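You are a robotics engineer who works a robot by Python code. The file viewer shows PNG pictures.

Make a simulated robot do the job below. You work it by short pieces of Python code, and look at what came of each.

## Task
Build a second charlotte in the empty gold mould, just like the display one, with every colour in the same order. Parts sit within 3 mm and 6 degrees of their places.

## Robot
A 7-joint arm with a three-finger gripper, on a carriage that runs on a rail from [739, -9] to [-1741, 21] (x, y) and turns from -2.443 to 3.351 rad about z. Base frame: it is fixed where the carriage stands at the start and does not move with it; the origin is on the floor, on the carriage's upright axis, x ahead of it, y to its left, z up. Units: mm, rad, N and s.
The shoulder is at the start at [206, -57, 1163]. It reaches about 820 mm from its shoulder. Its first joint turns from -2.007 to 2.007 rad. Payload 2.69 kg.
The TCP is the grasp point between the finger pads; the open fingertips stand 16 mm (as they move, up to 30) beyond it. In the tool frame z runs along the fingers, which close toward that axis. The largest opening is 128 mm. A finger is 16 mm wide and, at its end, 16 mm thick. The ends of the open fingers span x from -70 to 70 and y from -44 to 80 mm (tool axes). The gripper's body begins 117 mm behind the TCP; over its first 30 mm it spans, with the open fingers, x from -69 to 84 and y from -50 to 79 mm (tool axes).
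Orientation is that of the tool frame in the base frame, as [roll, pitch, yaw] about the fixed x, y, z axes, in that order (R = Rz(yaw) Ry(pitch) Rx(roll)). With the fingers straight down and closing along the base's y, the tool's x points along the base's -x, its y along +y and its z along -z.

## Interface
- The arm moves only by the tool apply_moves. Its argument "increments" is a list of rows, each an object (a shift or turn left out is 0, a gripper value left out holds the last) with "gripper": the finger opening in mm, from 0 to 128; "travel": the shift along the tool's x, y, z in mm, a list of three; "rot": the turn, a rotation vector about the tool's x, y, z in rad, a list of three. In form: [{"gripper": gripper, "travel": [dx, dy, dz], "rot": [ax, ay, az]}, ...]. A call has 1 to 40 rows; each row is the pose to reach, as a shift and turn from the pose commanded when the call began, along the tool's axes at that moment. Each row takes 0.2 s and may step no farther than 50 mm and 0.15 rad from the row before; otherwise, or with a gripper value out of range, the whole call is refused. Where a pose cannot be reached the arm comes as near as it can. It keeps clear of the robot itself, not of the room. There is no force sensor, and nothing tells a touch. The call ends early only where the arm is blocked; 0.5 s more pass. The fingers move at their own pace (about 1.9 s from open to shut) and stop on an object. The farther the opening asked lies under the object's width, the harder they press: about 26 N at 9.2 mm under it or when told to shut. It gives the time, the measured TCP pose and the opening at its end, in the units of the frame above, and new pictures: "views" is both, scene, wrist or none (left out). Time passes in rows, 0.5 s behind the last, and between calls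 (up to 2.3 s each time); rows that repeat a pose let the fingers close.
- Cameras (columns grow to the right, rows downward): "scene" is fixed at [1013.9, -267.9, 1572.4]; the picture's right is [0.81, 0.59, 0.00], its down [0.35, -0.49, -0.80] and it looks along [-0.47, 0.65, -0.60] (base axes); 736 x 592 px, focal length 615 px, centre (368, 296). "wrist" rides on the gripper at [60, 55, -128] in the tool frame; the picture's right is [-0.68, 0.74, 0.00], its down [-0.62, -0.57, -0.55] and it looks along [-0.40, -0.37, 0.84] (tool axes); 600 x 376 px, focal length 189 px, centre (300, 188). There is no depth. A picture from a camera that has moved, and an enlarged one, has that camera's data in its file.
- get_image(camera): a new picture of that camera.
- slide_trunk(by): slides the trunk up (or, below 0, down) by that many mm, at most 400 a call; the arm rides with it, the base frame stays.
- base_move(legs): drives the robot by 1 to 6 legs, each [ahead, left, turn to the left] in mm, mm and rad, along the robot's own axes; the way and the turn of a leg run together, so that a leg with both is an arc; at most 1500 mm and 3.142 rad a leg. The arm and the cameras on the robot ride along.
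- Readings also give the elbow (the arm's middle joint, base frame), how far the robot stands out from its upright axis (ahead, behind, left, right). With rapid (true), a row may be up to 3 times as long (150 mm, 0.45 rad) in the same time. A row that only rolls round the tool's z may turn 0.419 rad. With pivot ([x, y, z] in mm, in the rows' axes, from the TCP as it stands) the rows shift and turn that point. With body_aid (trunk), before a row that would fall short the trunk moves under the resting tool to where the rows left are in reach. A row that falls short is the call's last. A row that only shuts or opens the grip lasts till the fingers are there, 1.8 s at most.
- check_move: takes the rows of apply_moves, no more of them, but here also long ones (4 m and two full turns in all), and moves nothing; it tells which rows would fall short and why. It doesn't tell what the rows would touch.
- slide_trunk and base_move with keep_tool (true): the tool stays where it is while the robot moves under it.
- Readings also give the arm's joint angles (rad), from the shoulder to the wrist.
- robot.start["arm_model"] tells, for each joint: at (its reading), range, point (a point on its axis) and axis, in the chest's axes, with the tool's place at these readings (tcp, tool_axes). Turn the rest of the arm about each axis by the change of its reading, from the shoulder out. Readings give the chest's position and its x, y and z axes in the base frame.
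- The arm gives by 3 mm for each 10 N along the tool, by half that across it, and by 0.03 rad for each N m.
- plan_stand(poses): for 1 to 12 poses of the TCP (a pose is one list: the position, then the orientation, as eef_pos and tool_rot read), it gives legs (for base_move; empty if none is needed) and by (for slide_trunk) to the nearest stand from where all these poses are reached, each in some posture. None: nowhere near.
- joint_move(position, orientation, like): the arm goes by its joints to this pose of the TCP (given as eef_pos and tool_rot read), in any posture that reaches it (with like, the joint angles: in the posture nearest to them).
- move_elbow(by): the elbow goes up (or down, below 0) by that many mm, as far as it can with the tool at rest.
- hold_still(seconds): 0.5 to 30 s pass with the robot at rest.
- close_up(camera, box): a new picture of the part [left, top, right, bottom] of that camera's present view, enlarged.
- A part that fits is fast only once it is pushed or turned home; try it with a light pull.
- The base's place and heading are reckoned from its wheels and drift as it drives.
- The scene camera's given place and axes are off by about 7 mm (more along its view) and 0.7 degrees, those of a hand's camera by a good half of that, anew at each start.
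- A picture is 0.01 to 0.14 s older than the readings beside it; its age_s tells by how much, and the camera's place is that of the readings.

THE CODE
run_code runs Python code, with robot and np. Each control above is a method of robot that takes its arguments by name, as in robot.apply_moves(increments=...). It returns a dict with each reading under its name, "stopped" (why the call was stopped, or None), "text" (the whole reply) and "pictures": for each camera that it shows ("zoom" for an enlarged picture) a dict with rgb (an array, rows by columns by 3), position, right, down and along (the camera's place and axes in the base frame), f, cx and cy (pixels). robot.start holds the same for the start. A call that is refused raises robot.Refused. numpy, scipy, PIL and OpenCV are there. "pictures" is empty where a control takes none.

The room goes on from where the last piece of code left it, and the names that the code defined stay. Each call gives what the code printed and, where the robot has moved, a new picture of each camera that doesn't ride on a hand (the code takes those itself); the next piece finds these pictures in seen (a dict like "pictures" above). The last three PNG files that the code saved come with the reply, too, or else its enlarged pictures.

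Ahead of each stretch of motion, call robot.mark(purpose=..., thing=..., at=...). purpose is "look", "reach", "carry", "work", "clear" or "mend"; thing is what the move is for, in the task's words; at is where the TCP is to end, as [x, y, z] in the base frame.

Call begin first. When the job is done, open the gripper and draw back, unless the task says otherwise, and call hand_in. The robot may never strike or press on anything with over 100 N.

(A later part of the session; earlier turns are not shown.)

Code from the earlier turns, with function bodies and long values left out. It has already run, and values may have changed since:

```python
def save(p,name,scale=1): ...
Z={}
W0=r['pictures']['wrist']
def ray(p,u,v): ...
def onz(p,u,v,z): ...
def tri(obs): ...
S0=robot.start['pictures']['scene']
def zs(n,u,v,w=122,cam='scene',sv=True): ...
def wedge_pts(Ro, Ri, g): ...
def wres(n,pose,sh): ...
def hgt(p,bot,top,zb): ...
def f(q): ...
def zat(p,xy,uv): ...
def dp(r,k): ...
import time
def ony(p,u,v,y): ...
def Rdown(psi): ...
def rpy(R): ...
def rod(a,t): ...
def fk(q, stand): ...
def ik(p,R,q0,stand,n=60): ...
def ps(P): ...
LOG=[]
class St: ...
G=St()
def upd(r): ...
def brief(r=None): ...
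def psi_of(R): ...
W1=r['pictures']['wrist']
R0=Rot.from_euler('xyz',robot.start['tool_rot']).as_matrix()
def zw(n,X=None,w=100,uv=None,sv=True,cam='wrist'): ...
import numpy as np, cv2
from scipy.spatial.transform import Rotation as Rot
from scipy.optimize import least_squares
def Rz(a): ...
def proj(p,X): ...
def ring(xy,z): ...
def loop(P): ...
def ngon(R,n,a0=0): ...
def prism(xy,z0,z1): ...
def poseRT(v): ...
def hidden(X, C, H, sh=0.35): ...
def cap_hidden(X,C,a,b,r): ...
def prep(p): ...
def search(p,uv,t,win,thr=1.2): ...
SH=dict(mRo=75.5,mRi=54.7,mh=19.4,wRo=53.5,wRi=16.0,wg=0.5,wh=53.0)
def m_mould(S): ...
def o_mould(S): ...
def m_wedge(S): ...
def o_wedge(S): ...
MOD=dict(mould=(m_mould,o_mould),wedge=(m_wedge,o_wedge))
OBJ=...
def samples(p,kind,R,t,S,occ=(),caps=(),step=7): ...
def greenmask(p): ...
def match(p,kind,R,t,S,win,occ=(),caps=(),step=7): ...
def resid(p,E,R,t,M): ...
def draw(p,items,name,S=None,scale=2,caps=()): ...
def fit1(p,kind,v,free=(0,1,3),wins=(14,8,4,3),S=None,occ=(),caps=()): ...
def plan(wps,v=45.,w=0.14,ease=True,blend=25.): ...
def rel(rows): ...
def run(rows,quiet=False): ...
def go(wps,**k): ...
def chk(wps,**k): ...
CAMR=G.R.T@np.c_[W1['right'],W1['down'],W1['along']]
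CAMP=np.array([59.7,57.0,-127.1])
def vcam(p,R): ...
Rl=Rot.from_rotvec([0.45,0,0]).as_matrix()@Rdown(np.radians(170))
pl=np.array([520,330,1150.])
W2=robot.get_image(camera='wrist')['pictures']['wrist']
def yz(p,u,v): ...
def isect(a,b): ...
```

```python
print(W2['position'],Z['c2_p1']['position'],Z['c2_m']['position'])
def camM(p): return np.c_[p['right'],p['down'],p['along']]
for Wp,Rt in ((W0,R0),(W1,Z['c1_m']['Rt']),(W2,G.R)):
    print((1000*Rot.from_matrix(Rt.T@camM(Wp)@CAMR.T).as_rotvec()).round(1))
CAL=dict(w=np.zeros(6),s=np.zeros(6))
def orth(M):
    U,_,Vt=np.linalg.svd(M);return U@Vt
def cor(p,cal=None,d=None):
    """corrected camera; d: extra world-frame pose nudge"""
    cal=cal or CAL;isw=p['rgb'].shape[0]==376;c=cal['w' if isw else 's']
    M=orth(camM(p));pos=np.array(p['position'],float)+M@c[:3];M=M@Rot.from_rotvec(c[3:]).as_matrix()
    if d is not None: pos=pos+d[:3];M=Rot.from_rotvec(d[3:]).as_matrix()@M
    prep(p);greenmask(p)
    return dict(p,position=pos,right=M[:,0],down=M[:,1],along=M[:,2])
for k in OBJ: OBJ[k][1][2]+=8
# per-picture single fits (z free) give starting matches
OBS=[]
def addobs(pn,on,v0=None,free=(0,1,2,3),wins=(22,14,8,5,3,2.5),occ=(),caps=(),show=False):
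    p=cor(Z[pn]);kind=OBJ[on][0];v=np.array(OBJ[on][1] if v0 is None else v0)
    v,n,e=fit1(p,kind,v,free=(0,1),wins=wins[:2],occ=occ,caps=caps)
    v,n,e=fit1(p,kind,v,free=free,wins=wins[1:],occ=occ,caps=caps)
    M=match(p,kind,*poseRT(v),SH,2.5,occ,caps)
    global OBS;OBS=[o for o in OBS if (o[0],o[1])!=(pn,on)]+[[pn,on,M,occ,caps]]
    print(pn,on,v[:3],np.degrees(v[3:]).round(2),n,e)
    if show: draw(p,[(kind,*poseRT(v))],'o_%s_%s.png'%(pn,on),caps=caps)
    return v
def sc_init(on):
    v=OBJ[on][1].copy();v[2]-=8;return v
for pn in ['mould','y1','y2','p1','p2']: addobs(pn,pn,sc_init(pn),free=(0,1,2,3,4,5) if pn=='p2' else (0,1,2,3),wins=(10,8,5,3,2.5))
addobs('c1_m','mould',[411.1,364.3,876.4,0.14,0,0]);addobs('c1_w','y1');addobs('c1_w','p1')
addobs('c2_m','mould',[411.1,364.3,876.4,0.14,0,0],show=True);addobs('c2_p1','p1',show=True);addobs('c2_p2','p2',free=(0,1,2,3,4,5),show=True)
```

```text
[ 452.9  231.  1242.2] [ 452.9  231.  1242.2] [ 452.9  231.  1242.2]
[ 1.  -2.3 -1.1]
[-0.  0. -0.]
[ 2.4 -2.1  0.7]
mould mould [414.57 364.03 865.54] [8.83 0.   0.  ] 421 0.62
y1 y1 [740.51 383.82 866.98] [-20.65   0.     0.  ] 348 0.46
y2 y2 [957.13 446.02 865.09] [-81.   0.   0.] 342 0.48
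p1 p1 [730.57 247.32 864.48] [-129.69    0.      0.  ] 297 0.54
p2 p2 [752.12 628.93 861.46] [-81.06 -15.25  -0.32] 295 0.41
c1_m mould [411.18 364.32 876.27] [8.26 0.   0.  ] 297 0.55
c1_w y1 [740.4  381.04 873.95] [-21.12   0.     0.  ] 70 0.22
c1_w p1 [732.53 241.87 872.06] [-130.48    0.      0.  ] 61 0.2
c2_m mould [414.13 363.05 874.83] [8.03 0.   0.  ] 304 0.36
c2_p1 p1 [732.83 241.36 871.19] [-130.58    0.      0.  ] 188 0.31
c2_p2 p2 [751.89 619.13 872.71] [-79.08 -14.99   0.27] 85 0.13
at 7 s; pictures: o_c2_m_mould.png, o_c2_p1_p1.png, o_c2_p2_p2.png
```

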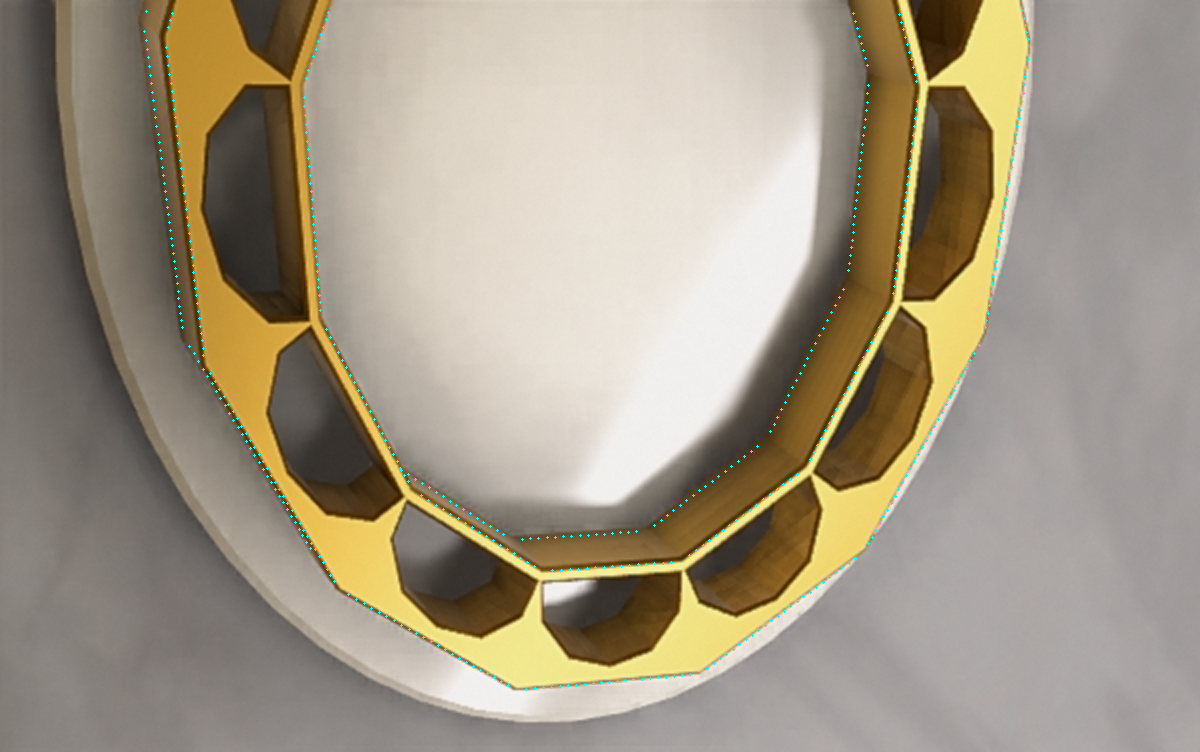

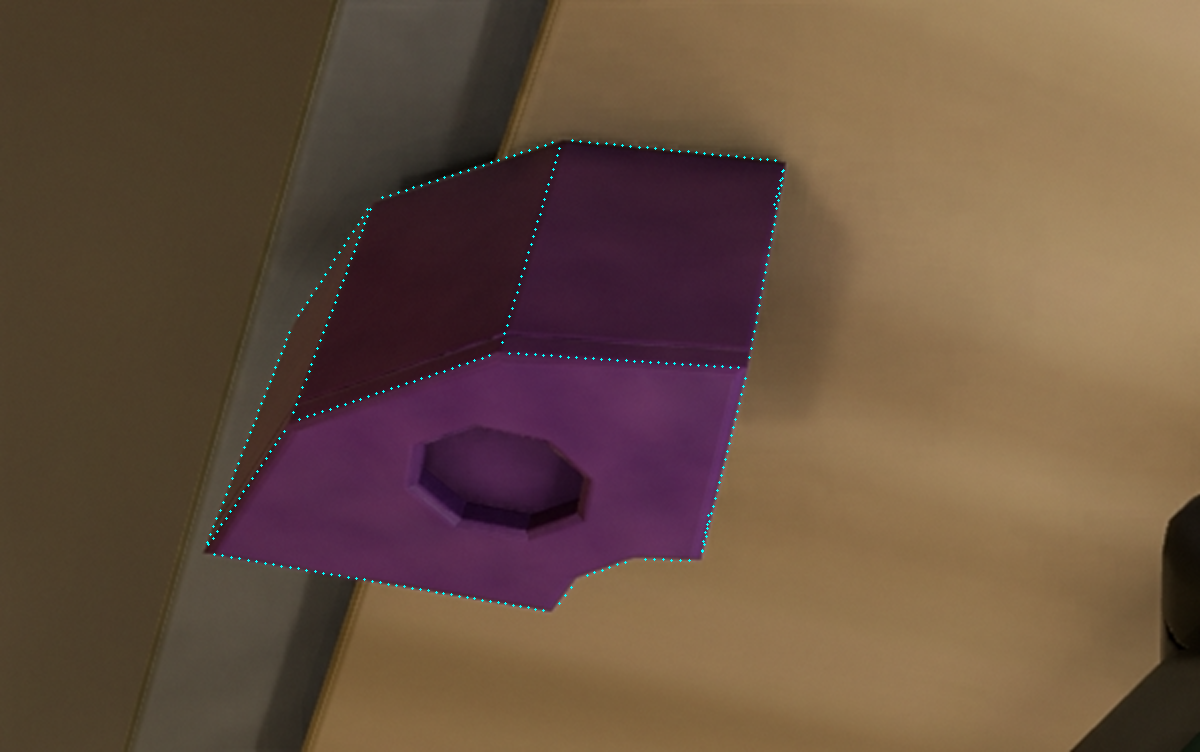

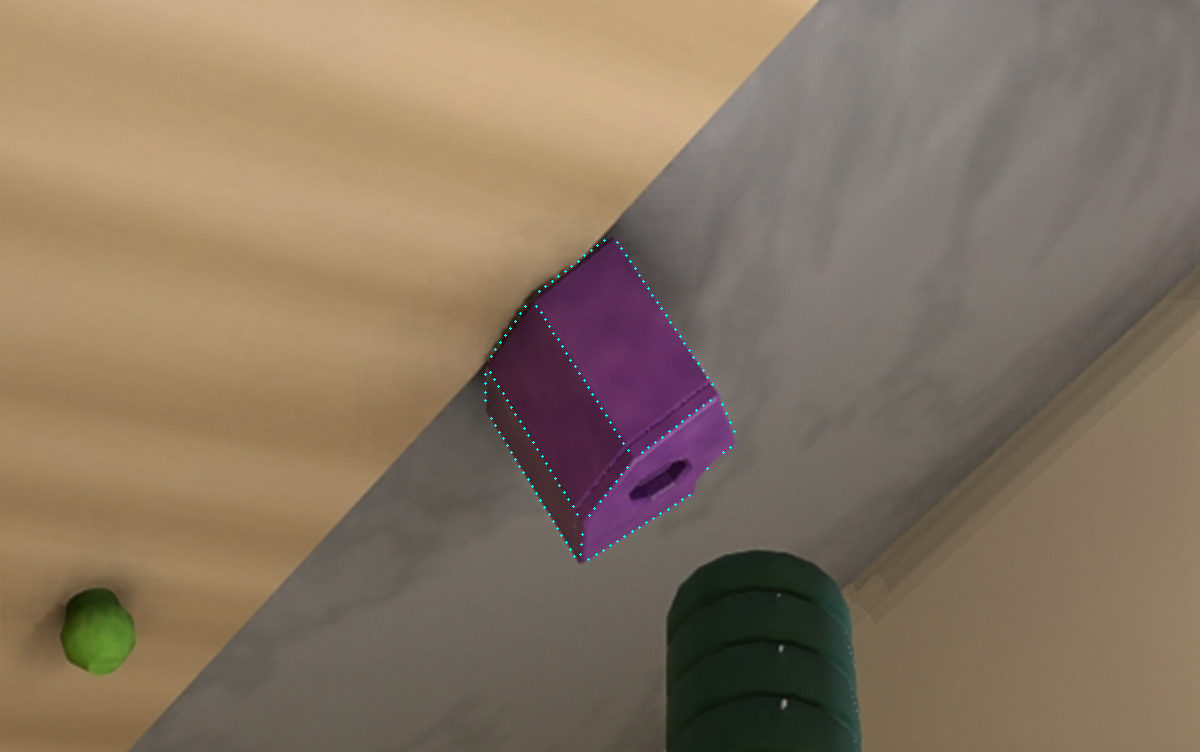

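```python
FREE={'mould':(0,1,2,3),'y1':(0,1,2,3),'y2':(0,1,2,3),'p1':(0,1,2,3),'p2':(0,1,2,3,4,5)}
NUD={}
def pkey(p): return tuple(np.round(p['position'],1)) if p['rgb'].shape[0]==376 else None
def bundle(skeys=('mRo','mRi','mh','wRo','wRi','wg','wh'),iters=2,extra=None,sig=0.6):
    global OBS
    for it in range(iters):
        ons=sorted({o[1] for o in OBS});keys=sorted({pkey(Z[o[0]]) for o in OBS}-{None})
        x0=np.r_[CAL['w'],CAL['s'],[SH[k] for k in skeys]];sc=[1,1,1,.003,.003,.003]*2+[.3]*len(skeys);off={}
        for on in ons: off[on]=len(x0);x0=np.r_[x0,OBJ[on][1][list(FREE[on])]];sc+=list(np.array([1,1,1,.01,.01,.01])[list(FREE[on])])
        for k in keys: off[k]=len(x0);x0=np.r_[x0,NUD.get(k,np.zeros(6))];sc+=[.4]*3+[.001]*3
        def unpack(x):
            cal=dict(w=x[:6],s=x[6:12]);S=dict(SH,**dict(zip(skeys,x[12:])));V={}
            for on in ons: v=OBJ[on][1].copy();v[list(FREE[on])]=x[off[on]:off[on]+len(FREE[on])];V[on]=v
            return cal,S,V,{k:x[off[k]:off[k]+6] for k in keys}
        def f(x):
            cal,S,V,N=unpack(x);Es={k:MOD[k][0](S) for k in {OBJ[on][0] for on in ons}};r=[]
            for pn,on,M,occ,caps in OBS:
                p=cor(Z[pn],cal,N.get(pkey(Z[pn])));e=resid(p,Es[OBJ[on][0]],*poseRT(V[on]),M)/sig
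                r.append(np.sign(e)*np.sqrt(np.log1p(e*e))*min(1,np.sqrt(40/max(len(e),1))))
            r+=[cal['w']/([3]*3+[.005]*3),cal['s']/([6]*3+[.01]*3)]+[N[k]/([.35]*3+[.0012]*3) for k in keys]
            if extra: r.append(extra(cal,S,V))
            return np.concatenate(r)
        s=least_squares(f,x0,x_scale=np.array(sc),max_nfev=25)
        cal,S,V,N=unpack(s.x);CAL.update(cal);SH.update(S);NUD.update(N)
        for on in ons: OBJ[on][1]=V[on]
        for o in OBS:
            p=cor(Z[o[0]],None,NUD.get(pkey(Z[o[0]])));o[2]=match(p,OBJ[o[1]][0],*poseRT(OBJ[o[1]][1]),SH,2.5,o[3],o[4])
    sd=np.sqrt(np.diag(np.linalg.pinv(s.jac.T@s.jac)))
    print('w',CAL['w'][:3],1000*CAL['w'][3:],'sd',sd[:3],1000*sd[3:6]);print('s',CAL['s'][:3],1000*CAL['s'][3:]);print({k:round(float(v),2) for k,v in SH.items()},sd[12:12+len(skeys)])
    for on in ons: print(on,OBJ[on][1][:3],np.degrees(OBJ[on][1][3:]),'sd',sd[off[on]:off[on]+3])
    for k in keys: print('nudge',NUD[k][:3],1000*NUD[k][3:])
    print([(o[0],round(float(np.median(np.abs(resid(cor(Z[o[0]],None,NUD.get(pkey(Z[o[0]]))),MOD[OBJ[o[1]][0]][0](SH),*poseRT(OBJ[o[1]][1]),o[2])))),2)) for o in OBS])
def ex(cal,S,V): return np.array([(V['y1'][2]-V['p1'][2])/0.2,(V['y2'][2]-V['p1'][2])/0.2])
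# start the scene correction from the pose differences
OBJ['mould'][1]=np.array([413,363.5,875,np.radians(8.1),0,0]);OBJ['p1'][1][:3]=[732.7,241.6,872];OBJ['y1'][1][:3]=[740.4,381,873];OBJ['p2'][1][:3]=[751.9,620,872]
t=time.time();bundle(extra=ex,iters=1,sig=20);bundle(extra=ex,iters=2);print(time.time()-t)
```

```text
w [0.33 0.39 1.06] [-0.    0.75 -0.69] sd [2.46 2.83 2.26] [4.44 4.47 4.2 ]
s [-1.44 -0.14 -1.23] [3.91 0.91 2.9 ]
{'mRo': 76.12, 'mRi': 55.2, 'mh': 19.76, 'wRo': 53.15, 'wRi': 16.15, 'wg': 0.55, 'wh': 52.59} [1.23 1.35 3.14 2.57 2.89 1.96 1.29]
mould [413.78 364.95 870.66] [8.31 0.   0.  ] sd [2.67 2.92 6.66]
p1 [731.32 242.82 873.9 ] [-130.15    0.      0.  ] sd [3.64 3.75 5.11]
p2 [753.23 621.14 871.7 ] [-80.42 -15.09   0.07] sd [3.72 7.03 6.84]
y1 [740.54 381.05 873.9 ] [-20.86   0.     0.  ] sd [3.95 3.78 5.12]
y2 [956.3  439.55 873.9 ] [-81.25   0.     0.  ] sd [4.09 5.51 5.12]
nudge [ 0.01 -0.01 -0.  ] [-0.05 -0.03 -0.06]
nudge [-0.    0.02 -0.  ] [0.02 0.01 0.13]
[('mould', 1.14), ('y1', 0.45), ('y2', 0.58), ('p1', 0.67), ('p2', 0.52), ('c1_m', 0.54), ('c1_w', 0.69), ('c1_w', 0.36), ('c2_m', 0.65), ('c2_p1', 0.76), ('c2_p2', 0.74)]
w [2.5  0.74 1.79] [ 0.22  0.47 -1.53] sd [1.13 2.64 1.55] [1.26 2.2  2.26]
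s [-0.95  0.82 -3.36] [7.24 1.63 5.64]
{'mRo': 75.68, 'mRi': 54.86, 'mh': 20.15, 'wRo': 53.51, 'wRi': 16.52, 'wg': 0.76, 'wh': 52.75} [0.42 0.31 0.17 0.32 0.17 0.1  0.3 ]
mould [413.45 366.35 873.19] [8.41 0.   0.  ] sd [1.61 0.89 3.67]
p1 [731.15 245.13 874.  ] [-130.33    0.      0.  ] sd [1.97 1.4  3.69]
p2 [753.36 625.78 871.39] [-80.02 -14.8    0.29] sd [1.85 1.95 3.76]
y1 [740.28 383.35 874.24] [-21.12   0.     0.  ] sd [1.74 1.24 3.69]
y2 [957.12 441.5  873.9 ] [-81.41   0.     0.  ] sd [2.66 1.87 3.7 ]
nudge [ 0.04 -0.02  0.  ] [-0.4   0.08 -0.61]
nudge [-0.04  0.03 -0.01] [ 0.3  -0.1   0.73]
[('mould', 0.51), ('y1', 0.32), ('y2', 0.42), ('p1', 0.48), ('p2', 0.36), ('c1_m', 0.5), ('c1_w', 0.16), ('c1_w', 0.14), ('c2_m', 0.43), ('c2_p1', 0.3), ('c2_p2', 0.29)]
15.0296049118042
at 7 s; pictures: none, as the robot has not moved
```

```python
def wedge_grasp(v,fing,c=38.2):
    """tool rotation and the point on the wedge's top where the tool axis goes; fing in notch: 0,1,2"""
    R,t=poseRT(v);psi=np.pi-{0:0,1:2*np.pi/3,2:-2*np.pi/3}[fing]
    return R@Rdown(psi),t+R@np.array([c-30,0,SH['wh']]),R[:,2]
Rg,top,up=wedge_grasp(OBJ['p1'][1],2);print(top,np.degrees(psi_of(Rg)))
hp=top+up*50
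robot.mark(purpose='reach',thing='near purple wedge',at=list(top))
go([(hp+[-30,10,30],Rg,64),(hp,Rg,64)])
W=robot.get_image(camera='wrist')['pictures']['wrist'];save(W,'w.png',2)
zw('c3_p1',top-[0,0,20],150);zw('c3_y1',OBJ['y1'][1][:3]+[0,0,25],120,sv=False);zw('c3_y2',OBJ['y2'][1][:3]+[0,0,25],100,sv=False);zw('c3_p2',OBJ['p2'][1][:3]+[0,0,25],100,sv=False)
zw('c3_hand',G.p,150,cam='scene')
```

```text
[725.85 238.88 926.75] 169.66689332467854
t 8.7 p [725.2 238.4 973.7] err [-0.65 -0.48 -3.05] rerr(mrad) [-2.3  4.1  1.1] gap 63.8 q [ 0.81 -0.89  0.65  1.7  -0.24  0.94 -0.97] stop None
at 9 s; pictures: scene, w.png, c3_p1.png, c3_hand.png
```

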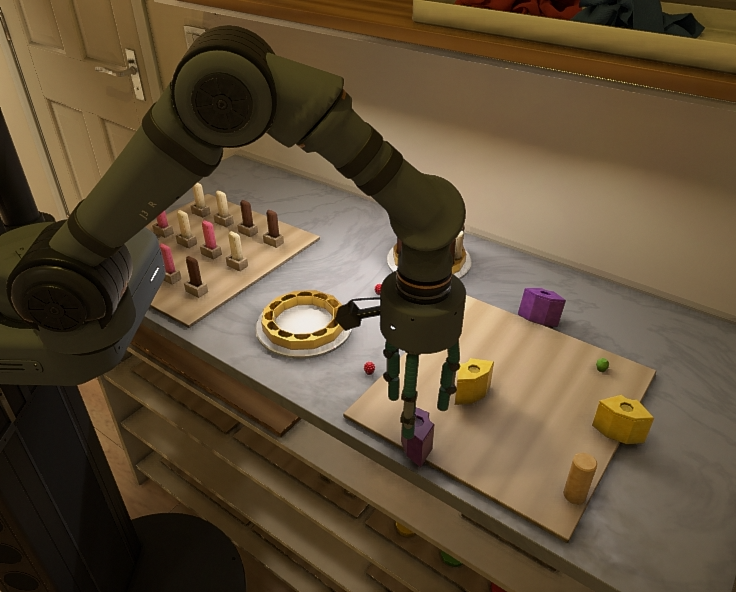

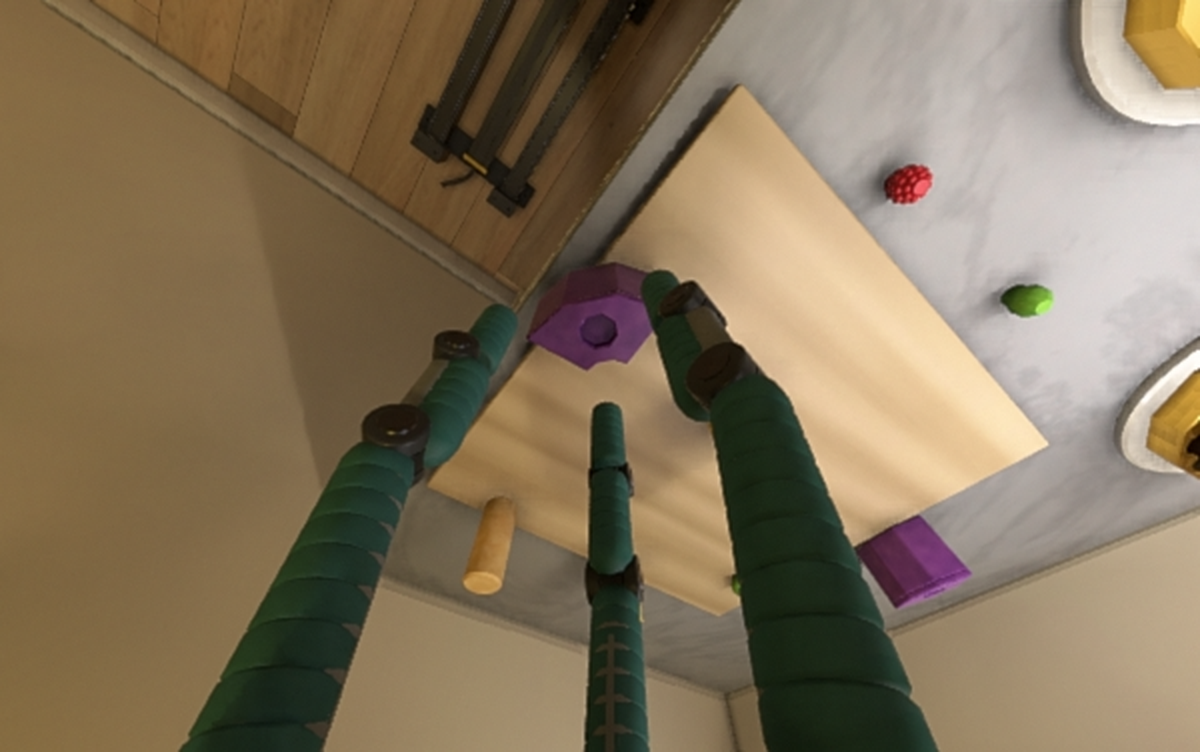

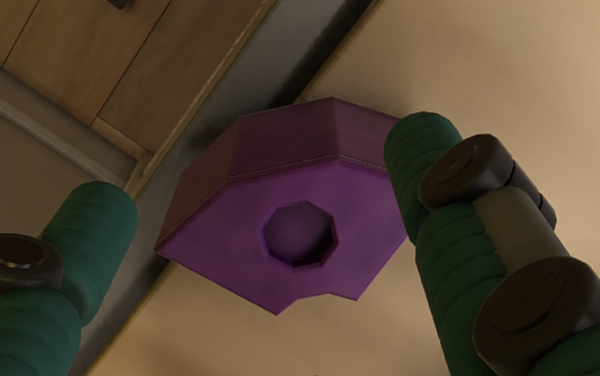

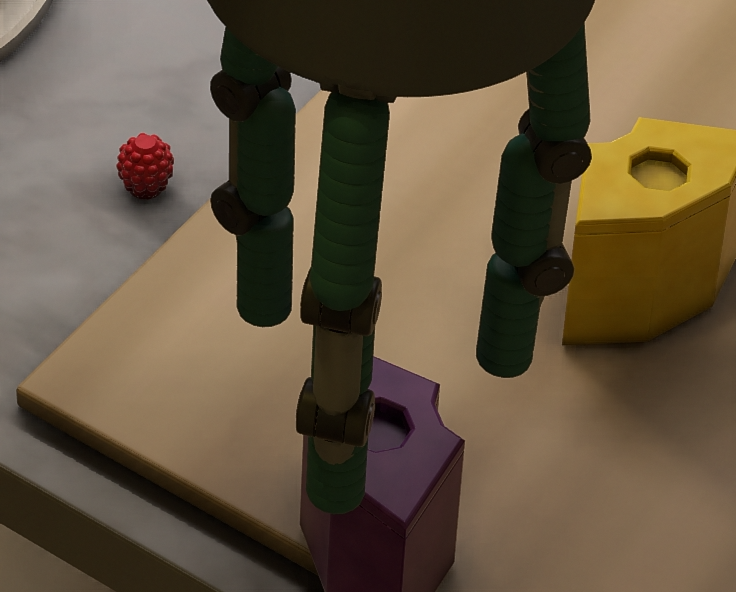

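```python
from scipy.spatial import ConvexHull
SIL=set()
_samples_edges=samples
def samples(p,kind,R,t,S,occ=(),caps=(),step=7):
    if kind not in SIL: return _samples_edges(p,kind,R,t,S,occ,caps,step)
    V=MOD[kind][0](S);W=V@R.T+t;C=np.array(p['position'],float);H,Wd=p['rgb'].shape[:2]
    U=proj(p,W);h=ConvexHull(U).vertices;i0=h;i1=np.roll(h,-1);L=np.linalg.norm(U[i1]-U[i0],axis=1);cs=np.r_[0,np.cumsum(L)]
    d=np.arange(step/2,cs[-1],step*0.8);k=np.clip(np.searchsorted(cs,d)-1,0,len(L)-1);ss=(d-cs[k])/L[k]
    idx=np.c_[i0[k],i1[k]];Xl=V[idx[:,0]]+(V[idx[:,1]]-V[idx[:,0]])*ss[:,None];X=Xl@R.T+t;uv=proj(p,X);tt=(U[i1]-U[i0])[k]/L[k,None]
    ok=(uv[:,0]>4)&(uv[:,0]<Wd-4)&(uv[:,1]>4)&(uv[:,1]<H-4)
    if len(MOD[kind])>2: ok&=MOD[kind][2](Xl,S)
    for kd,Ro,to in occ:
        for Hh in MOD[kd][1](S): ok&=~hidden((X-to)@Ro,(C-to)@Ro,Hh,-0.5)
    for a_,b_,r_ in caps: ok&=~cap_hidden(X,C,a_,b_,r_)
    return idx[ok],ss[ok],uv[ok],tt[ok]
def resid(p,E,R,t,M):
    idx,ss,q,n,st=M
    if len(idx)==0:return np.zeros(0)
    if idx.ndim==2: X=(E[idx[:,0]]+(E[idx[:,1]]-E[idx[:,0]])*ss[:,None])@R.T+t
    else: X=(E[idx,0]+(E[idx,1]-E[idx,0])*ss[:,None])@R.T+t
    return ((proj(p,X)-q)*n).sum(1)
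def match(p,kind,R,t,S,win,occ=(),caps=(),step=7):
    idx,ss,uv,tt=samples(p,kind,R,t,S,occ,caps,step)
    if len(idx)==0:return idx,ss,uv,tt,ss
    q,n,ok,st=search(p,uv,tt,win)
    if kind not in('finger','green'): ok&=~greenmask(p)[uv[:,1].astype(int),uv[:,0].astype(int)]
    return idx[ok],ss[ok],q[ok],n[ok],st[ok]
def lathe(prof,n=24): return np.vstack([ring(ngon(r,n),z) for r,z in prof])
SH.update(fr=8.0,ff=3.0)
def m_finger(S):
    r,f=S['fr'],S['ff'];return lathe([(r-f+f*np.sin(a),f-f*np.cos(a)) for a in np.linspace(0,np.pi/2,5)]+[(r,26)])
MOD['finger']=(m_finger,lambda S:[prism(ngon(8,12),0,40)],lambda X,S:X[:,2]<22);SIL.add('finger')
FANG=np.radians([90,-30,210])
def fit_fingers(views,Rt,pt,gap,L=29,which=(0,1,2),wins=(12,8,5,3),name=None):
    """views: corrected pictures; returns the tip centres in the tool frame"""
    out=[];Rf=Rt@np.diag([1,-1,-1]);items=[]
    for k in which:
        x=np.r_[(gap/2+8)*np.cos(FANG[k]),(gap/2+8)*np.sin(FANG[k]),L];x00=x.copy();E=m_finger(SH)
        for w in wins:
            Ms=[match(p,'finger',Rf,pt+Rt@x,SH,w,step=4) for p in views]
            s=least_squares(lambda x:np.concatenate([resid(p,E,Rf,pt+Rt@x,M) for p,M in zip(views,Ms)]+[(x-x00)/10]),x,loss='cauchy',f_scale=max(.7,w/5));x=s.x
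        out.append(x);items.append(('finger',Rf,pt+Rt@x))
    if name:
        for j,p in enumerate(views): draw(p,items,name+'%d.png'%j)
    return np.array(out)
zw('c3_f',G.p+G.R@[0,0,25],190,sv=False)
addobs('c3_p1','p1');addobs('c3_p2','p2',free=(0,1,2,3))
bundle(extra=ex,iters=2)
def cz(n): return cor(Z[n],None,NUD.get(pkey(Z[n])))
F=fit_fingers([cz('c3_f'),cz('c3_hand')],G.R,G.p,G.gap,name='of');print(F,F.mean(0),np.linalg.norm(F[:,:2]-F.mean(0)[:2],axis=1))
```

```text
c3_p1 p1 [731.76 247.17 874.11] [-130.51    0.      0.  ] 132 0.49
c3_p2 p2 [752.8  622.59 872.93] [-77.93 -14.8    0.29] 198 0.26
w [ 2.55 -1.82  3.88] [ 1.09  2.73 -3.  ] sd [0.86 1.67 0.92] [1.02 1.69 1.84]
s [ 0.66  2.6  -0.81] [7.28 0.19 4.78]
{'mRo': 75.72, 'mRi': 54.91, 'mh': 20.38, 'wRo': 53.82, 'wRi': 16.78, 'wg': 0.97, 'wh': 52.79, 'fr': 8.0, 'ff': 3.0} [0.13 0.1  0.13 0.16 0.14 0.1  0.11]
mould [412.33 367.39 869.66] [8.49 0.   0.  ] sd [1.15 0.7  1.61]
p1 [730.8  247.14 870.35] [-130.23    0.      0.  ] sd [1.29 0.74 1.59]
p2 [751.94 628.98 867.16] [-79.74 -14.7    0.31] sd [0.94 0.8  1.67]
y1 [739.24 385.38 870.59] [-21.03   0.     0.  ] sd [1.1  0.68 1.61]
y2 [956.43 444.09 870.25] [-81.29   0.     0.  ] sd [1.2  1.04 1.61]
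nudge [0.04 0.   0.06] [-0.51 -0.23 -0.43]
nudge [0.05 0.14 0.04] [-0.13  0.29  0.87]
nudge [-0.09 -0.13 -0.09] [ 0.3  -0.04 -0.01]
[('mould', 0.45), ('y1', 0.34), ('y2', 0.48), ('p1', 0.43), ('p2', 0.33), ('c1_m', 0.49), ('c1_w', 0.16), ('c1_w', 0.15), ('c2_m', 0.44), ('c2_p1', 0.25), ('c2_p2', 0.3), ('c3_p1', 0.43), ('c3_p2', 0.41)]
[[  0.02  38.09  29.55]
 [ 35.   -22.28  29.88]
 [-34.63 -22.18  29.55]] [ 0.13 -2.12 29.66] [40.21 40.27 40.13]
at 9 s; pictures: of0.png, of1.png
```

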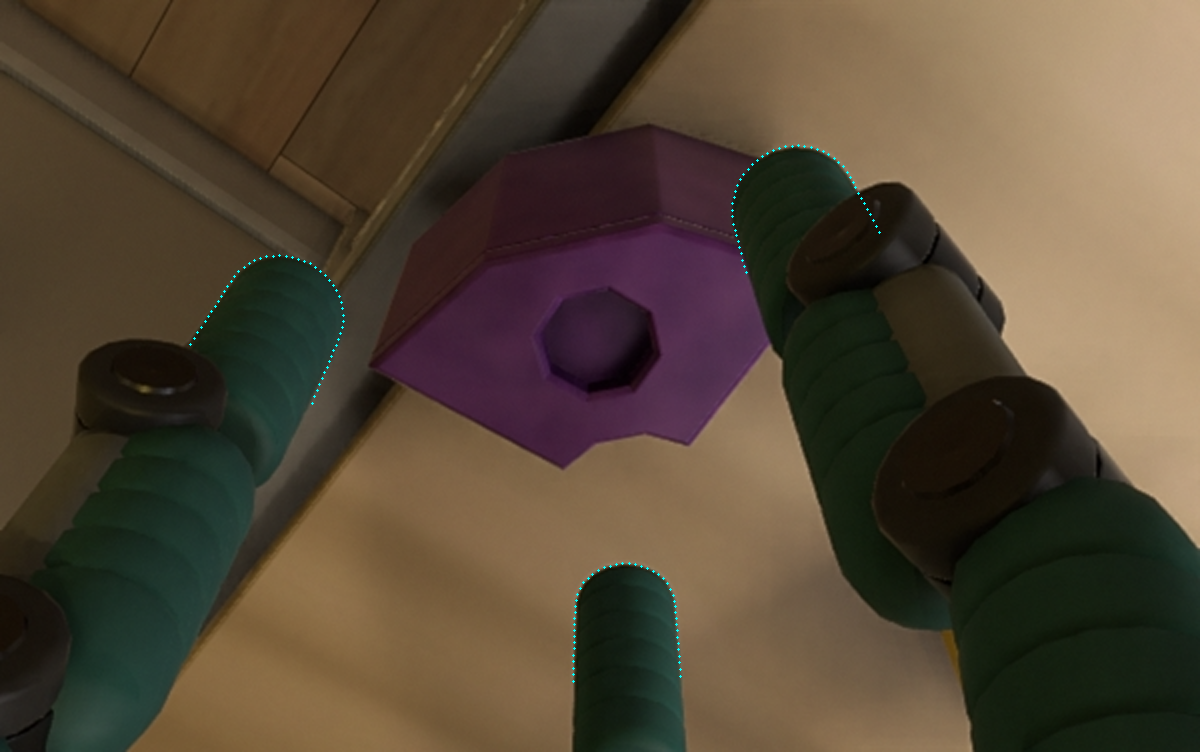

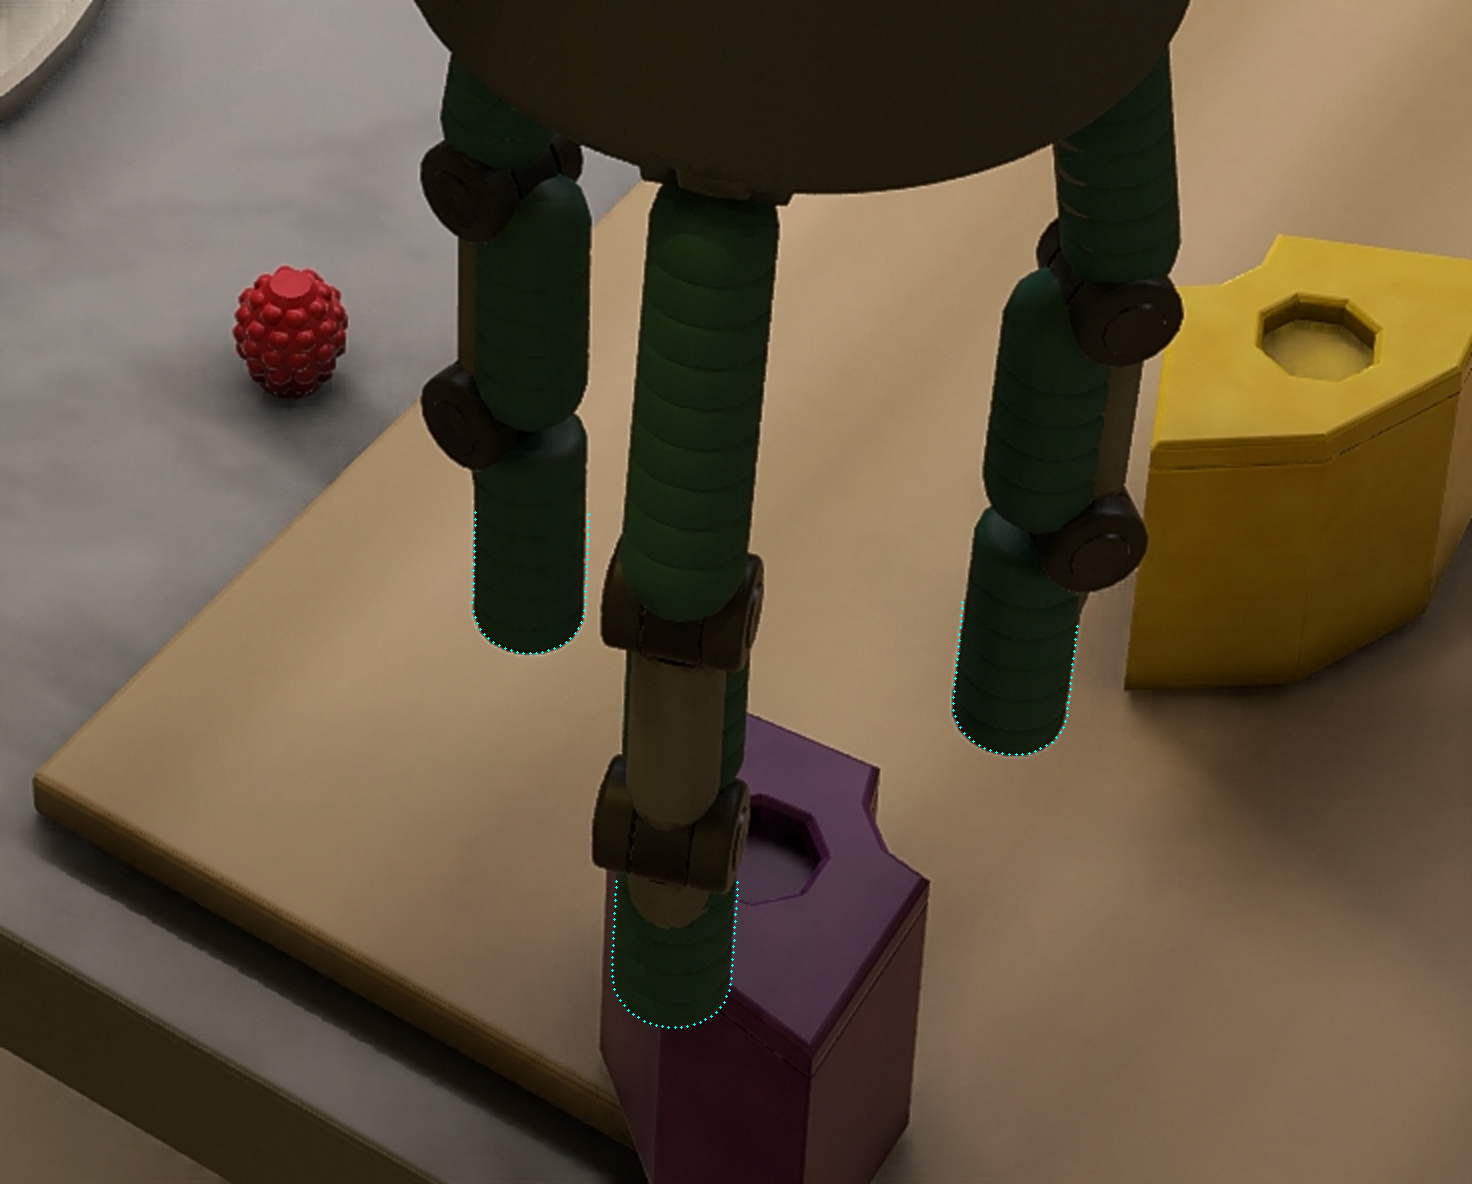

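```python
MNT=[]
def note_mount(Wp,p,R): MNT.append((R.T@(np.array(Wp['position'])-p),R.T@orth(camM(Wp))))
note_mount(W0,np.array(robot.start['eef_pos']),R0)
for n in ('c1_m','c2_m','c3_f'): note_mount(Z[n],Z[n]['tcp'],Z[n]['Rt'])
def set_mount():
    global CAMP,CAMR
    CAMP=np.mean([m[0] for m in MNT],0);CAMR=orth(np.mean([m[1] for m in MNT],0))
set_mount();print(CAMP,[m[0] for m in MNT])
def tool_of(pw,d=None):
    M=orth(camM(pw));pos=np.array(pw['position'],float)
    if d is not None: pos=pos+d[:3];M=Rot.from_rotvec(d[3:]).as_matrix()@M
    R=M@CAMR.T;return R,pos-R@CAMP
FOBS=[]  # (picture, wrist picture of the same pose, gap, Lkey, finger, M)
FL=np.diag([1.,-1,-1])
def addfing(pn,wn,gap,L0,Ft=None,which=(0,1,2)):
    Rt,pt=tool_of(Z[wn],NUD.get(pkey(Z[wn])));key='L%d'%round(gap);SH.setdefault(key,L0);SH.setdefault('fdr',0.)
    F=fit_fingers([cz(pn)],Rt,pt,gap,L0,which=which) if Ft is None else Ft
    for k,x in zip(which,F):
        FOBS.append((pn,wn,gap,key,k,match(cz(pn),'finger',Rt@FL,pt+Rt@x,SH,2.5,step=4)))
def fing_res(cal,S,N):
    r=[];E=m_finger(S)
    for pn,wn,gap,key,k,M in FOBS:
        Rt,pt=tool_of(Z[wn],N.get(pkey(Z[wn])));p=cor(Z[pn],cal,N.get(pkey(Z[pn])));rr=gap/2+8+S['fdr']
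        e=resid(p,E,Rt@FL,pt+Rt@[rr*np.cos(FANG[k]),rr*np.sin(FANG[k]),S[key]],M)/0.6
        r.append(np.sign(e)*np.sqrt(np.log1p(e*e))*min(1,np.sqrt(15/max(len(e),1))))
    return np.concatenate(r+[[S['fdr']/0.2]])
import inspect
def bundle(skeys=('mRo','mRi','mh','wRo','wRi','wg','wh'),iters=2,extra=None,sig=0.6,quiet=False):
    skeys=tuple(skeys)+tuple(sorted({o[3] for o in FOBS}))+('fdr','fr')
    for it in range(iters):
        ons=sorted({o[1] for o in OBS});keys=sorted(({pkey(Z[o[0]]) for o in OBS}|{pkey(Z[o[1]]) for o in FOBS})-{None})
        x0=np.r_[CAL['w'],CAL['s'],[SH[k] for k in skeys]];sc=[1,1,1,.003,.003,.003]*2+[.3]*len(skeys);off={}
        for on in ons: off[on]=len(x0);x0=np.r_[x0,OBJ[on][1][list(FREE[on])]];sc+=list(np.array([1,1,1,.01,.01,.01])[list(FREE[on])])
        for k in keys: off[k]=len(x0);x0=np.r_[x0,NUD.get(k,np.zeros(6))];sc+=[.4]*3+[.001]*3
        def unpack(x):
            cal=dict(w=x[:6],s=x[6:12]);S=dict(SH,**dict(zip(skeys,x[12:])));V={}
            for on in ons: v=OBJ[on][1].copy();v[list(FREE[on])]=x[off[on]:off[on]+len(FREE[on])];V[on]=v
            return cal,S,V,{k:x[off[k]:off[k]+6] for k in keys}
        def f(x):
            cal,S,V,N=unpack(x);Es={k:MOD[k][0](S) for k in {OBJ[on][0] for on in ons}};r=[]
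            for pn,on,M,occ,caps in OBS:
                p=cor(Z[pn],cal,N.get(pkey(Z[pn])));e=resid(p,Es[OBJ[on][0]],*poseRT(V[on]),M)/sig
                r.append(np.sign(e)*np.sqrt(np.log1p(e*e))*min(1,np.sqrt(40/max(len(e),1))))
            r+=[cal['w']/([3]*3+[.005]*3),cal['s']/([6]*3+[.01]*3)]+[N[k]/([.35]*3+[.0012]*3) for k in keys]+[fing_res(cal,S,N)]
            if extra: r.append(extra(cal,S,V))
            return np.concatenate(r)
        s=least_squares(f,x0,x_scale=np.array(sc),max_nfev=25)
        cal,S,V,N=unpack(s.x);CAL.update(cal);SH.update(S);NUD.update(N)
        for on in ons: OBJ[on][1]=V[on]
        for o in OBS: o[2]=match(cz(o[0]),OBJ[o[1]][0],*poseRT(OBJ[o[1]][1]),SH,2.5,o[3],o[4])
    sd=np.sqrt(np.diag(np.linalg.pinv(s.jac.T@s.jac)))
    print('w',CAL['w'][:3],1000*CAL['w'][3:],'sd',sd[:3],1000*sd[3:6]);print('s',CAL['s'][:3],1000*CAL['s'][3:]);print({k:round(float(SH[k]),2) for k in skeys},sd[12:12+len(skeys)])
    for on in ons: print(on,OBJ[on][1][:3],np.degrees(OBJ[on][1][3:]),'sd',sd[off[on]:off[on]+3])
    if not quiet:
        for k in keys: print('nudge',NUD[k][:3],1000*NUD[k][3:])
        print([(o[0],round(float(np.median(np.abs(resid(cz(o[0]),MOD[OBJ[o[1]][0]][0](SH),*poseRT(OBJ[o[1]][1]),o[2])))),2)) for o in OBS])
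addfing('c3_f','c3_f',63.8,29.6);addfing('c3_hand','c3_f',63.8,29.6)
addfing('c1_hand','c1_m',127.9,16.5)
bundle(extra=ex)
```

```text
[  59.71   56.65 -127.11] [array([  59.92,   57.18, -127.41]), array([  59.42,   56.84, -126.83]), array([  60.41,   57.81, -127.58]), array([  59.1 ,   54.76, -126.63])]
w [ 3.72 -1.79  3.97] [ 1.25  0.91 -3.7 ] sd [0.14 0.6  0.83] [0.88 0.77 0.64]
s [ 0.78  0.8  -0.32] [6.06 0.12 5.33]
{'mRo': 75.62, 'mRi': 54.85, 'mh': 20.39, 'wRo': 54.02, 'wRi': 16.98, 'wg': 1.12, 'wh': 52.8, 'L128': 16.4, 'L64': 29.17, 'fdr': 0.29, 'fr': 7.85} [0.1  0.08 0.12 0.15 0.14 0.1  0.09 1.06 1.06 0.07 0.03]
mould [412.13 367.91 869.92] [8.41 0.   0.  ] sd [0.31 0.33 1.12]
p1 [730.46 247.89 870.55] [-130.24    0.      0.  ] sd [0.36 0.35 1.11]
p2 [751.56 629.81 866.9 ] [-79.73 -14.72   0.27] sd [0.47 0.64 1.16]
y1 [738.63 386.01 870.72] [-21.05   0.     0.  ] sd [0.36 0.38 1.12]
y2 [956.02 444.72 870.46] [-81.37   0.     0.  ] sd [0.6  0.58 1.13]
nudge [0.08 0.15 0.16] [-0.29  0.1  -0.32]
nudge [ 0.11  0.19 -0.23] [0.47 0.64 1.57]
nudge [-0.19 -0.34  0.08] [ 0.91 -0.33  0.13]
[('mould', 0.47), ('y1', 0.32), ('y2', 0.52), ('p1', 0.43), ('p2', 0.36), ('c1_m', 0.43), ('c1_w', 0.27), ('c1_w', 0.14), ('c2_m', 0.35), ('c2_p1', 0.24), ('c2_p2', 0.29), ('c3_p1', 0.35), ('c3_p2', 0.48)]
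at 9 s; pictures: none, as the robot has not moved
```

```python
r=robot.get_image(camera='wrist');print(r.keys(),r['pictures']['wrist']['position'],Z['c3_f']['position'],W['position'],r['pictures']['wrist']['age_s'])
print(G.r['text'])
st=(216.5,-3.0,0.585,1182.2)
for L in LOG:
    T=fk(np.array(L['joint angles']),st)[0];print(T[:3,3],L['eef_pos'],L['chest position'],L['robot x, y, heading'],(1000*Rot.from_matrix(T[:3,:3]@Rot.from_euler('xyz',L['tool_rot']).as_matrix().T).as_rotvec()).round(1))
print(tool_of(Z['c3_f'])[1],G.cp)
```

```text
dict_keys(['stopped', 'text', 'taken', 'pictures']) [ 661.3  190.3 1100.7] [ 661.3  190.3 1100.7] [ 661.3  190.3 1100.7] 0.016
clock: 8.7
eef_pos: [725.2, 238.4, 973.7]
tool_rot: [3.138, -0.003, -1.75]
finger_gap: 63.8
joint angles: [0.806, -0.888, 0.646, 1.698, -0.243, 0.935, -0.974]
elbow: [578.0, 121.0, 1390.6]
joints allow a turn about the tool's z of: [4.014, -1.92]
trunk travel left (down, up): [-800.0, 190.0]
robot x, y, heading: [214.8, -4.5, 0.585]
stands out: [674.0, 1860.0, 1322.0, 512.0]
chest position: [216.4, -2.7, 1182.2]
chest axes: [[0.8333, 0.5529, 0.0001], [-0.5529, 0.8333, 0.0], [-0.0001, 0.0, 1.0]]
[ 356.69  336.76 1159.44] [357.0, 335.5, 1160.8] [216.5, -3.0, 1182.2] [214.8, -4.5, 0.585] [ 0.9  0.9 -0.5]
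[ 518.28  330.69 1148.1 ] [520.3, 331.2, 1149.0] [216.4, -2.7, 1182.2] [214.9, -4.5, 0.585] [ 0.6 -1.  -1.4]
[726.36 238.27 972.8 ] [725.2, 238.4, 973.7] [216.4, -2.7, 1182.2] [214.8, -4.5, 0.585] [ 2.3  1.1 -1. ]
[726.9  238.72 973.09] [725.85 238.88 976.75]
at 9 s; pictures: none, as the robot has not moved
```

```python
def goal(pd,Rd,act):
    """command that brings the actual pose act=(R,p) to (pd,Rd)"""
    Ra,pa=act;return G.cp+(pd-pa),Rd@Ra.T@G.cR
act=tool_of(Z['c3_f'],NUD[pkey(Z['c3_f'])])
Rg,top,up=wedge_grasp(OBJ['p1'][1],2,38.95)
pc,Rc=goal(top+up*5.3,Rg,act);print(pc,G.cp,top)
mid=pc+up*27
rows=plan([(mid,Rc,56,20),(pc,Rc,56,14)])+[(pc,Rc,39)]
run(rows)
zw('g1',G.p+G.R@[0,0,15],150);zw('g1s',G.p,122,cam='scene')
```

```text
[723.78 241.43 932.16] [725.85 238.88 976.75] [724.68 241.06 923.35]
t 11.2 p [724.7 241.7 929.7] err [ 0.92  0.27 -2.46] rerr(mrad) [-4.  -1.1 -0.9] gap 41.2 q [ 0.81 -0.92  0.74  1.73 -0.21  0.77 -0.9 ] stop None
at 11 s; pictures: scene, g1.png, g1s.png
```

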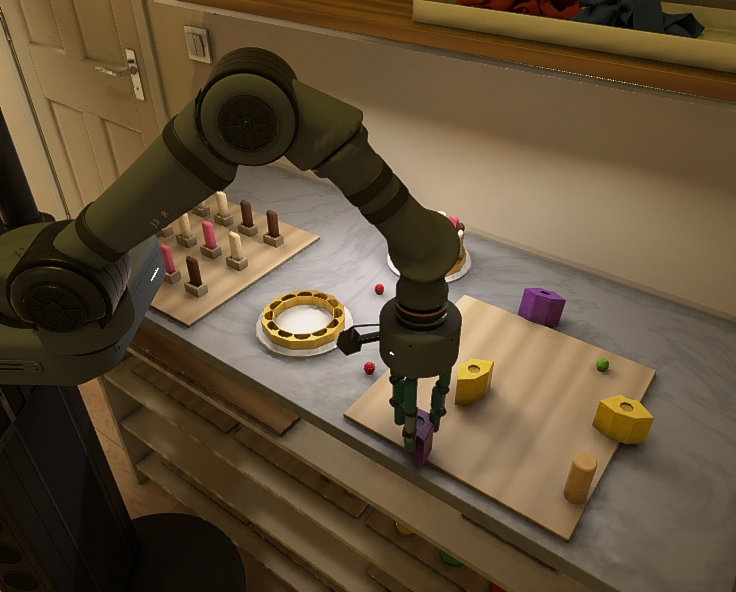

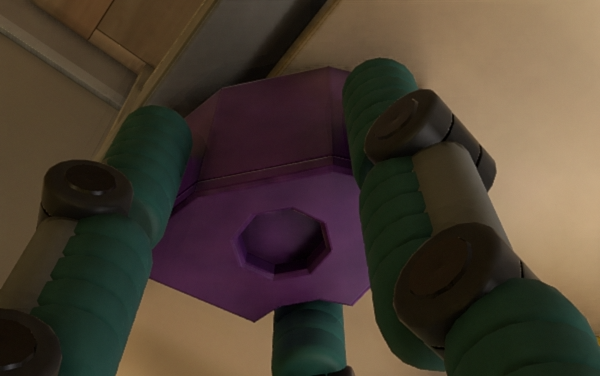

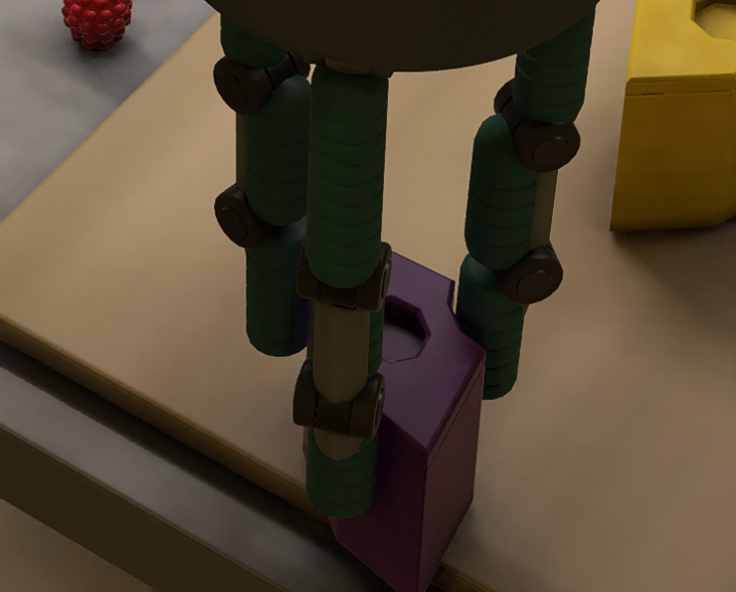

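```python
def fcaps(Rt,pt,gap,L=29.2,m=0.8):
    out=[];r=gap/2+8.3
    for a in FANG:
        e=np.array([np.cos(a),np.sin(a),0]);z=np.array([0,0,1.]);tn=np.cross(z,e)
        for A,B,rad in [(e*r+z*(L-6),e*r+z*(L-76),8+m),(e*(r+6)+z*(L-38)-tn*4,e*(r+6)+z*(L-38)+tn*4,9.5+m),(e*(r+7)+z*(L-38),e*(r+9)+z*(L-78),8+m),(e*(r+8)+z*(L-78)-tn*4,e*(r+8)+z*(L-78)+tn*4,10.5+m),(e*(r+6)+z*(L-78),e*38+z*-120,9+m)]:
            out.append((pt+Rt@A,pt+Rt@B,rad))
    return out
def fitm(views,kind,v,free=(0,1,2,3,4,5),wins=(12,8,5,3,2.5),occ=(),caps=(),prior=None,S=None):
    S=S or SH;v=np.array(v,float);E=MOD[kind][0](S);free=list(free);v0=v.copy()
    for w in wins:
        Ms=[match(p,kind,*poseRT(v),S,w,occ,caps,step=5) for p in views]
        def f(x):
            u=v.copy();u[free]=x;r=[resid(p,E,*poseRT(u),M) for p,M in zip(views,Ms)]
            fs=max(0.7,w/5);r=np.concatenate(r)/fs;r=np.sign(r)*np.sqrt(np.log1p(r*r))*0.5
            if prior is not None: r=np.r_[r,((u-v0)/prior)[free]]
            return r
        s=least_squares(f,v[free],x_scale=np.array([1,1,1,.02,.02,.02])[free]);v[free]=s.x
    rs=[resid(p,E,*poseRT(v),M) for p,M in zip(views,Ms)]
    G.sd=np.sqrt(np.diag(np.linalg.pinv(s.jac.T@s.jac)))
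    return v,[(len(r),round(float(np.median(np.abs(r))),2) if len(r) else None) for r in rs]
def fmt(v): return '%s %s'%(np.round(v[:3],2),np.degrees(v[3:]).round(2))
Rt,pt=tool_of(Z['g1']);print(pt);caps=fcaps(Rt,pt,G.gap)
for views in (['g1'],['g1s'],['g1','g1s']):
    v,e=fitm([cz(n) for n in views],'wedge',OBJ['p1'][1],caps=caps);print(views,fmt(v),e,G.sd)
draw(cz('g1'),[('wedge',*poseRT(v))],'o.png',caps=caps)
F=fit_fingers([cz('g1'),cz('g1s')],Rt,pt,G.gap,which=(0,1));print(F,np.linalg.norm(F[:,:2],axis=1))
Rw,tw=poseRT(v);print((pt+F@Rt.T-tw)@Rw+[30,0,0])
```

```text
[725.99 242.18 929.78]
['g1'] [730.52 250.04 869.64] [-127.65   -0.03    1.52] [(115, 0.72)] [0.31 0.15 0.4  0.01 0.   0.  ]
['g1s'] [725.71 258.45 859.75] [-127.16    3.12    0.42] [(102, 0.52)] [0.92 1.72 2.39 0.   0.   0.  ]
['g1', 'g1s'] [730.32 249.54 871.05] [-127.74   -0.41    0.25] [(112, 0.6), (86, 0.77)] [0.14 0.1  0.13 0.   0.   0.  ]
[[  0.1   28.58  29.69]
 [ 25.08 -13.99  29.89]] [28.58 28.72]
[[ 51.96 -24.01  28.72]
 [ 54.5   25.28  28.75]]
at 11 s; pictures: o.png
```

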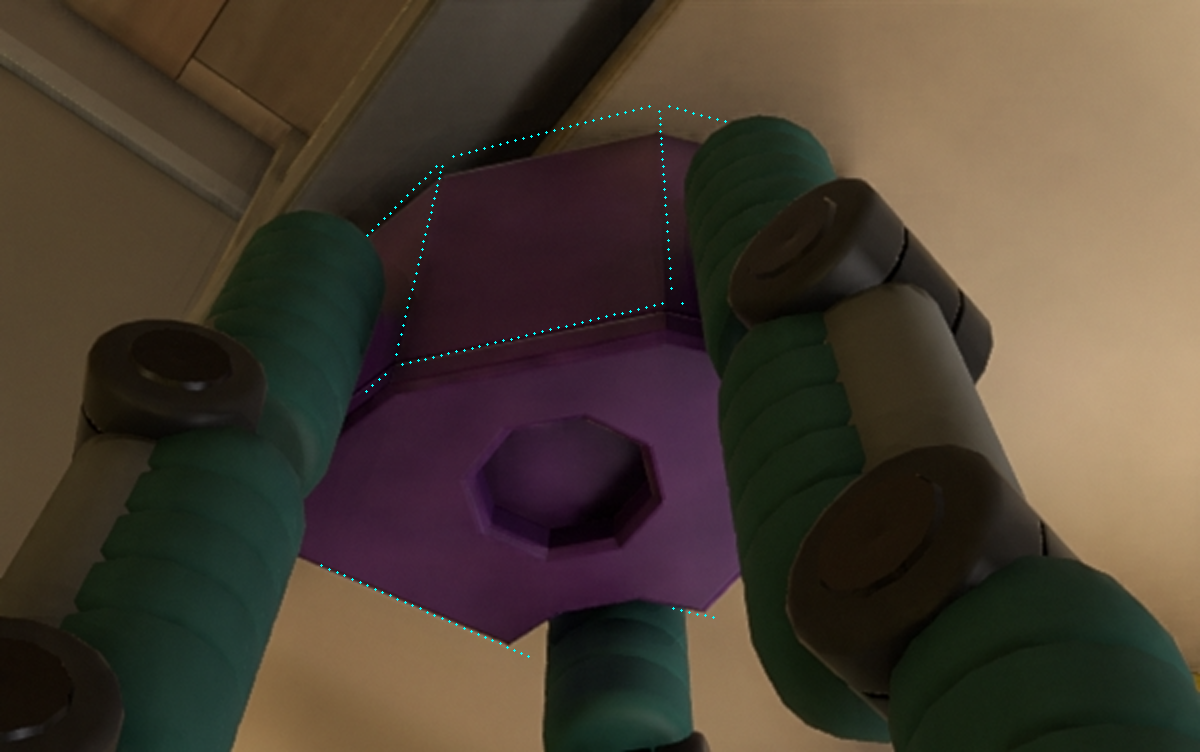

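```python
def wverts(S=None):
    S=S or SH;o,i=wedge_pts(S['wRo'],S['wRi'],S['wg']);return o-[30,0],i-[30,0]
o_,i_=wverts();h=SH['wh']
pts=[(np.r_[i_[3],h],(510,644)),(np.r_[i_[0],h],(704,610)),(np.r_[o_[2],h],(396,380)),(np.r_[o_[1],h],(665,331)),(np.r_[o_[2],0],(443,173)),(np.r_[o_[1],0],(660,132))]
def pnp(p,pts,v,sc=2):
    def f(v):
        R,t=poseRT(v);return np.concatenate([proj(p,R@X+t)[0]-np.array(u)/sc for X,u in pts])
    s=least_squares(f,v,x_scale=[1,1,1,.02,.02,.02]);return s.x,np.abs(s.fun).max()
v,e=pnp(cz('g1'),pts,OBJ['p1'][1]);print(fmt(v),e)
for views in (['g1'],['g1','g1s']):
    v1,e=fitm([cz(n) for n in views],'wedge',v,caps=caps,wins=(6,4,3,2.5));print(views,fmt(v1),e,G.sd)
draw(cz('g1'),[('wedge',*poseRT(v1))],'o.png',caps=caps);draw(cz('g1s'),[('wedge',*poseRT(v1))],'o2.png',caps=caps)
Rw,tw=poseRT(v1);print((pt+F@Rt.T-tw)@Rw+[30,0,0])
for uv in [(585,416),(648,440),(662,497),(622,548),(546,558),(480,533),(463,478),(508,428)]:
    o,d=ray(cz('g1'),uv[0]/2,uv[1]/2);o=Rw.T@(o-tw);d=Rw.T@d;print((o+d*(h+0.4-o[2])/d[2])+[30,0,0])
```

```text
[736.89 252.16 859.83] [-130.83   -1.21    1.55] 4.24208641297605
['g1'] [736.8  251.19 862.6 ] [-130.09   -2.52    0.02] [(112, 0.51)] [0.35 0.15 0.47 0.01 0.   0.  ]
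['g1', 'g1s'] [737.59 251.77 860.96] [-131.52   -0.69    1.64] [(113, 0.62), (40, 0.66)] [0.21 0.12 0.22 0.   0.   0.  ]
[[ 60.82 -27.04  37.76]
 [ 60.12  22.31  38.55]]
[44.16 -5.24 53.2 ]
[ 39.89 -11.29  53.2 ]
[ 32.14 -11.46  53.2 ]
[25.92 -5.76 53.2 ]
[26.08  3.04 53.2 ]
[30.94  9.59 53.2 ]
[38.67  9.59 53.2 ]
[44.18  3.2  53.2 ]
at 11 s; pictures: o.png, o2.png
```

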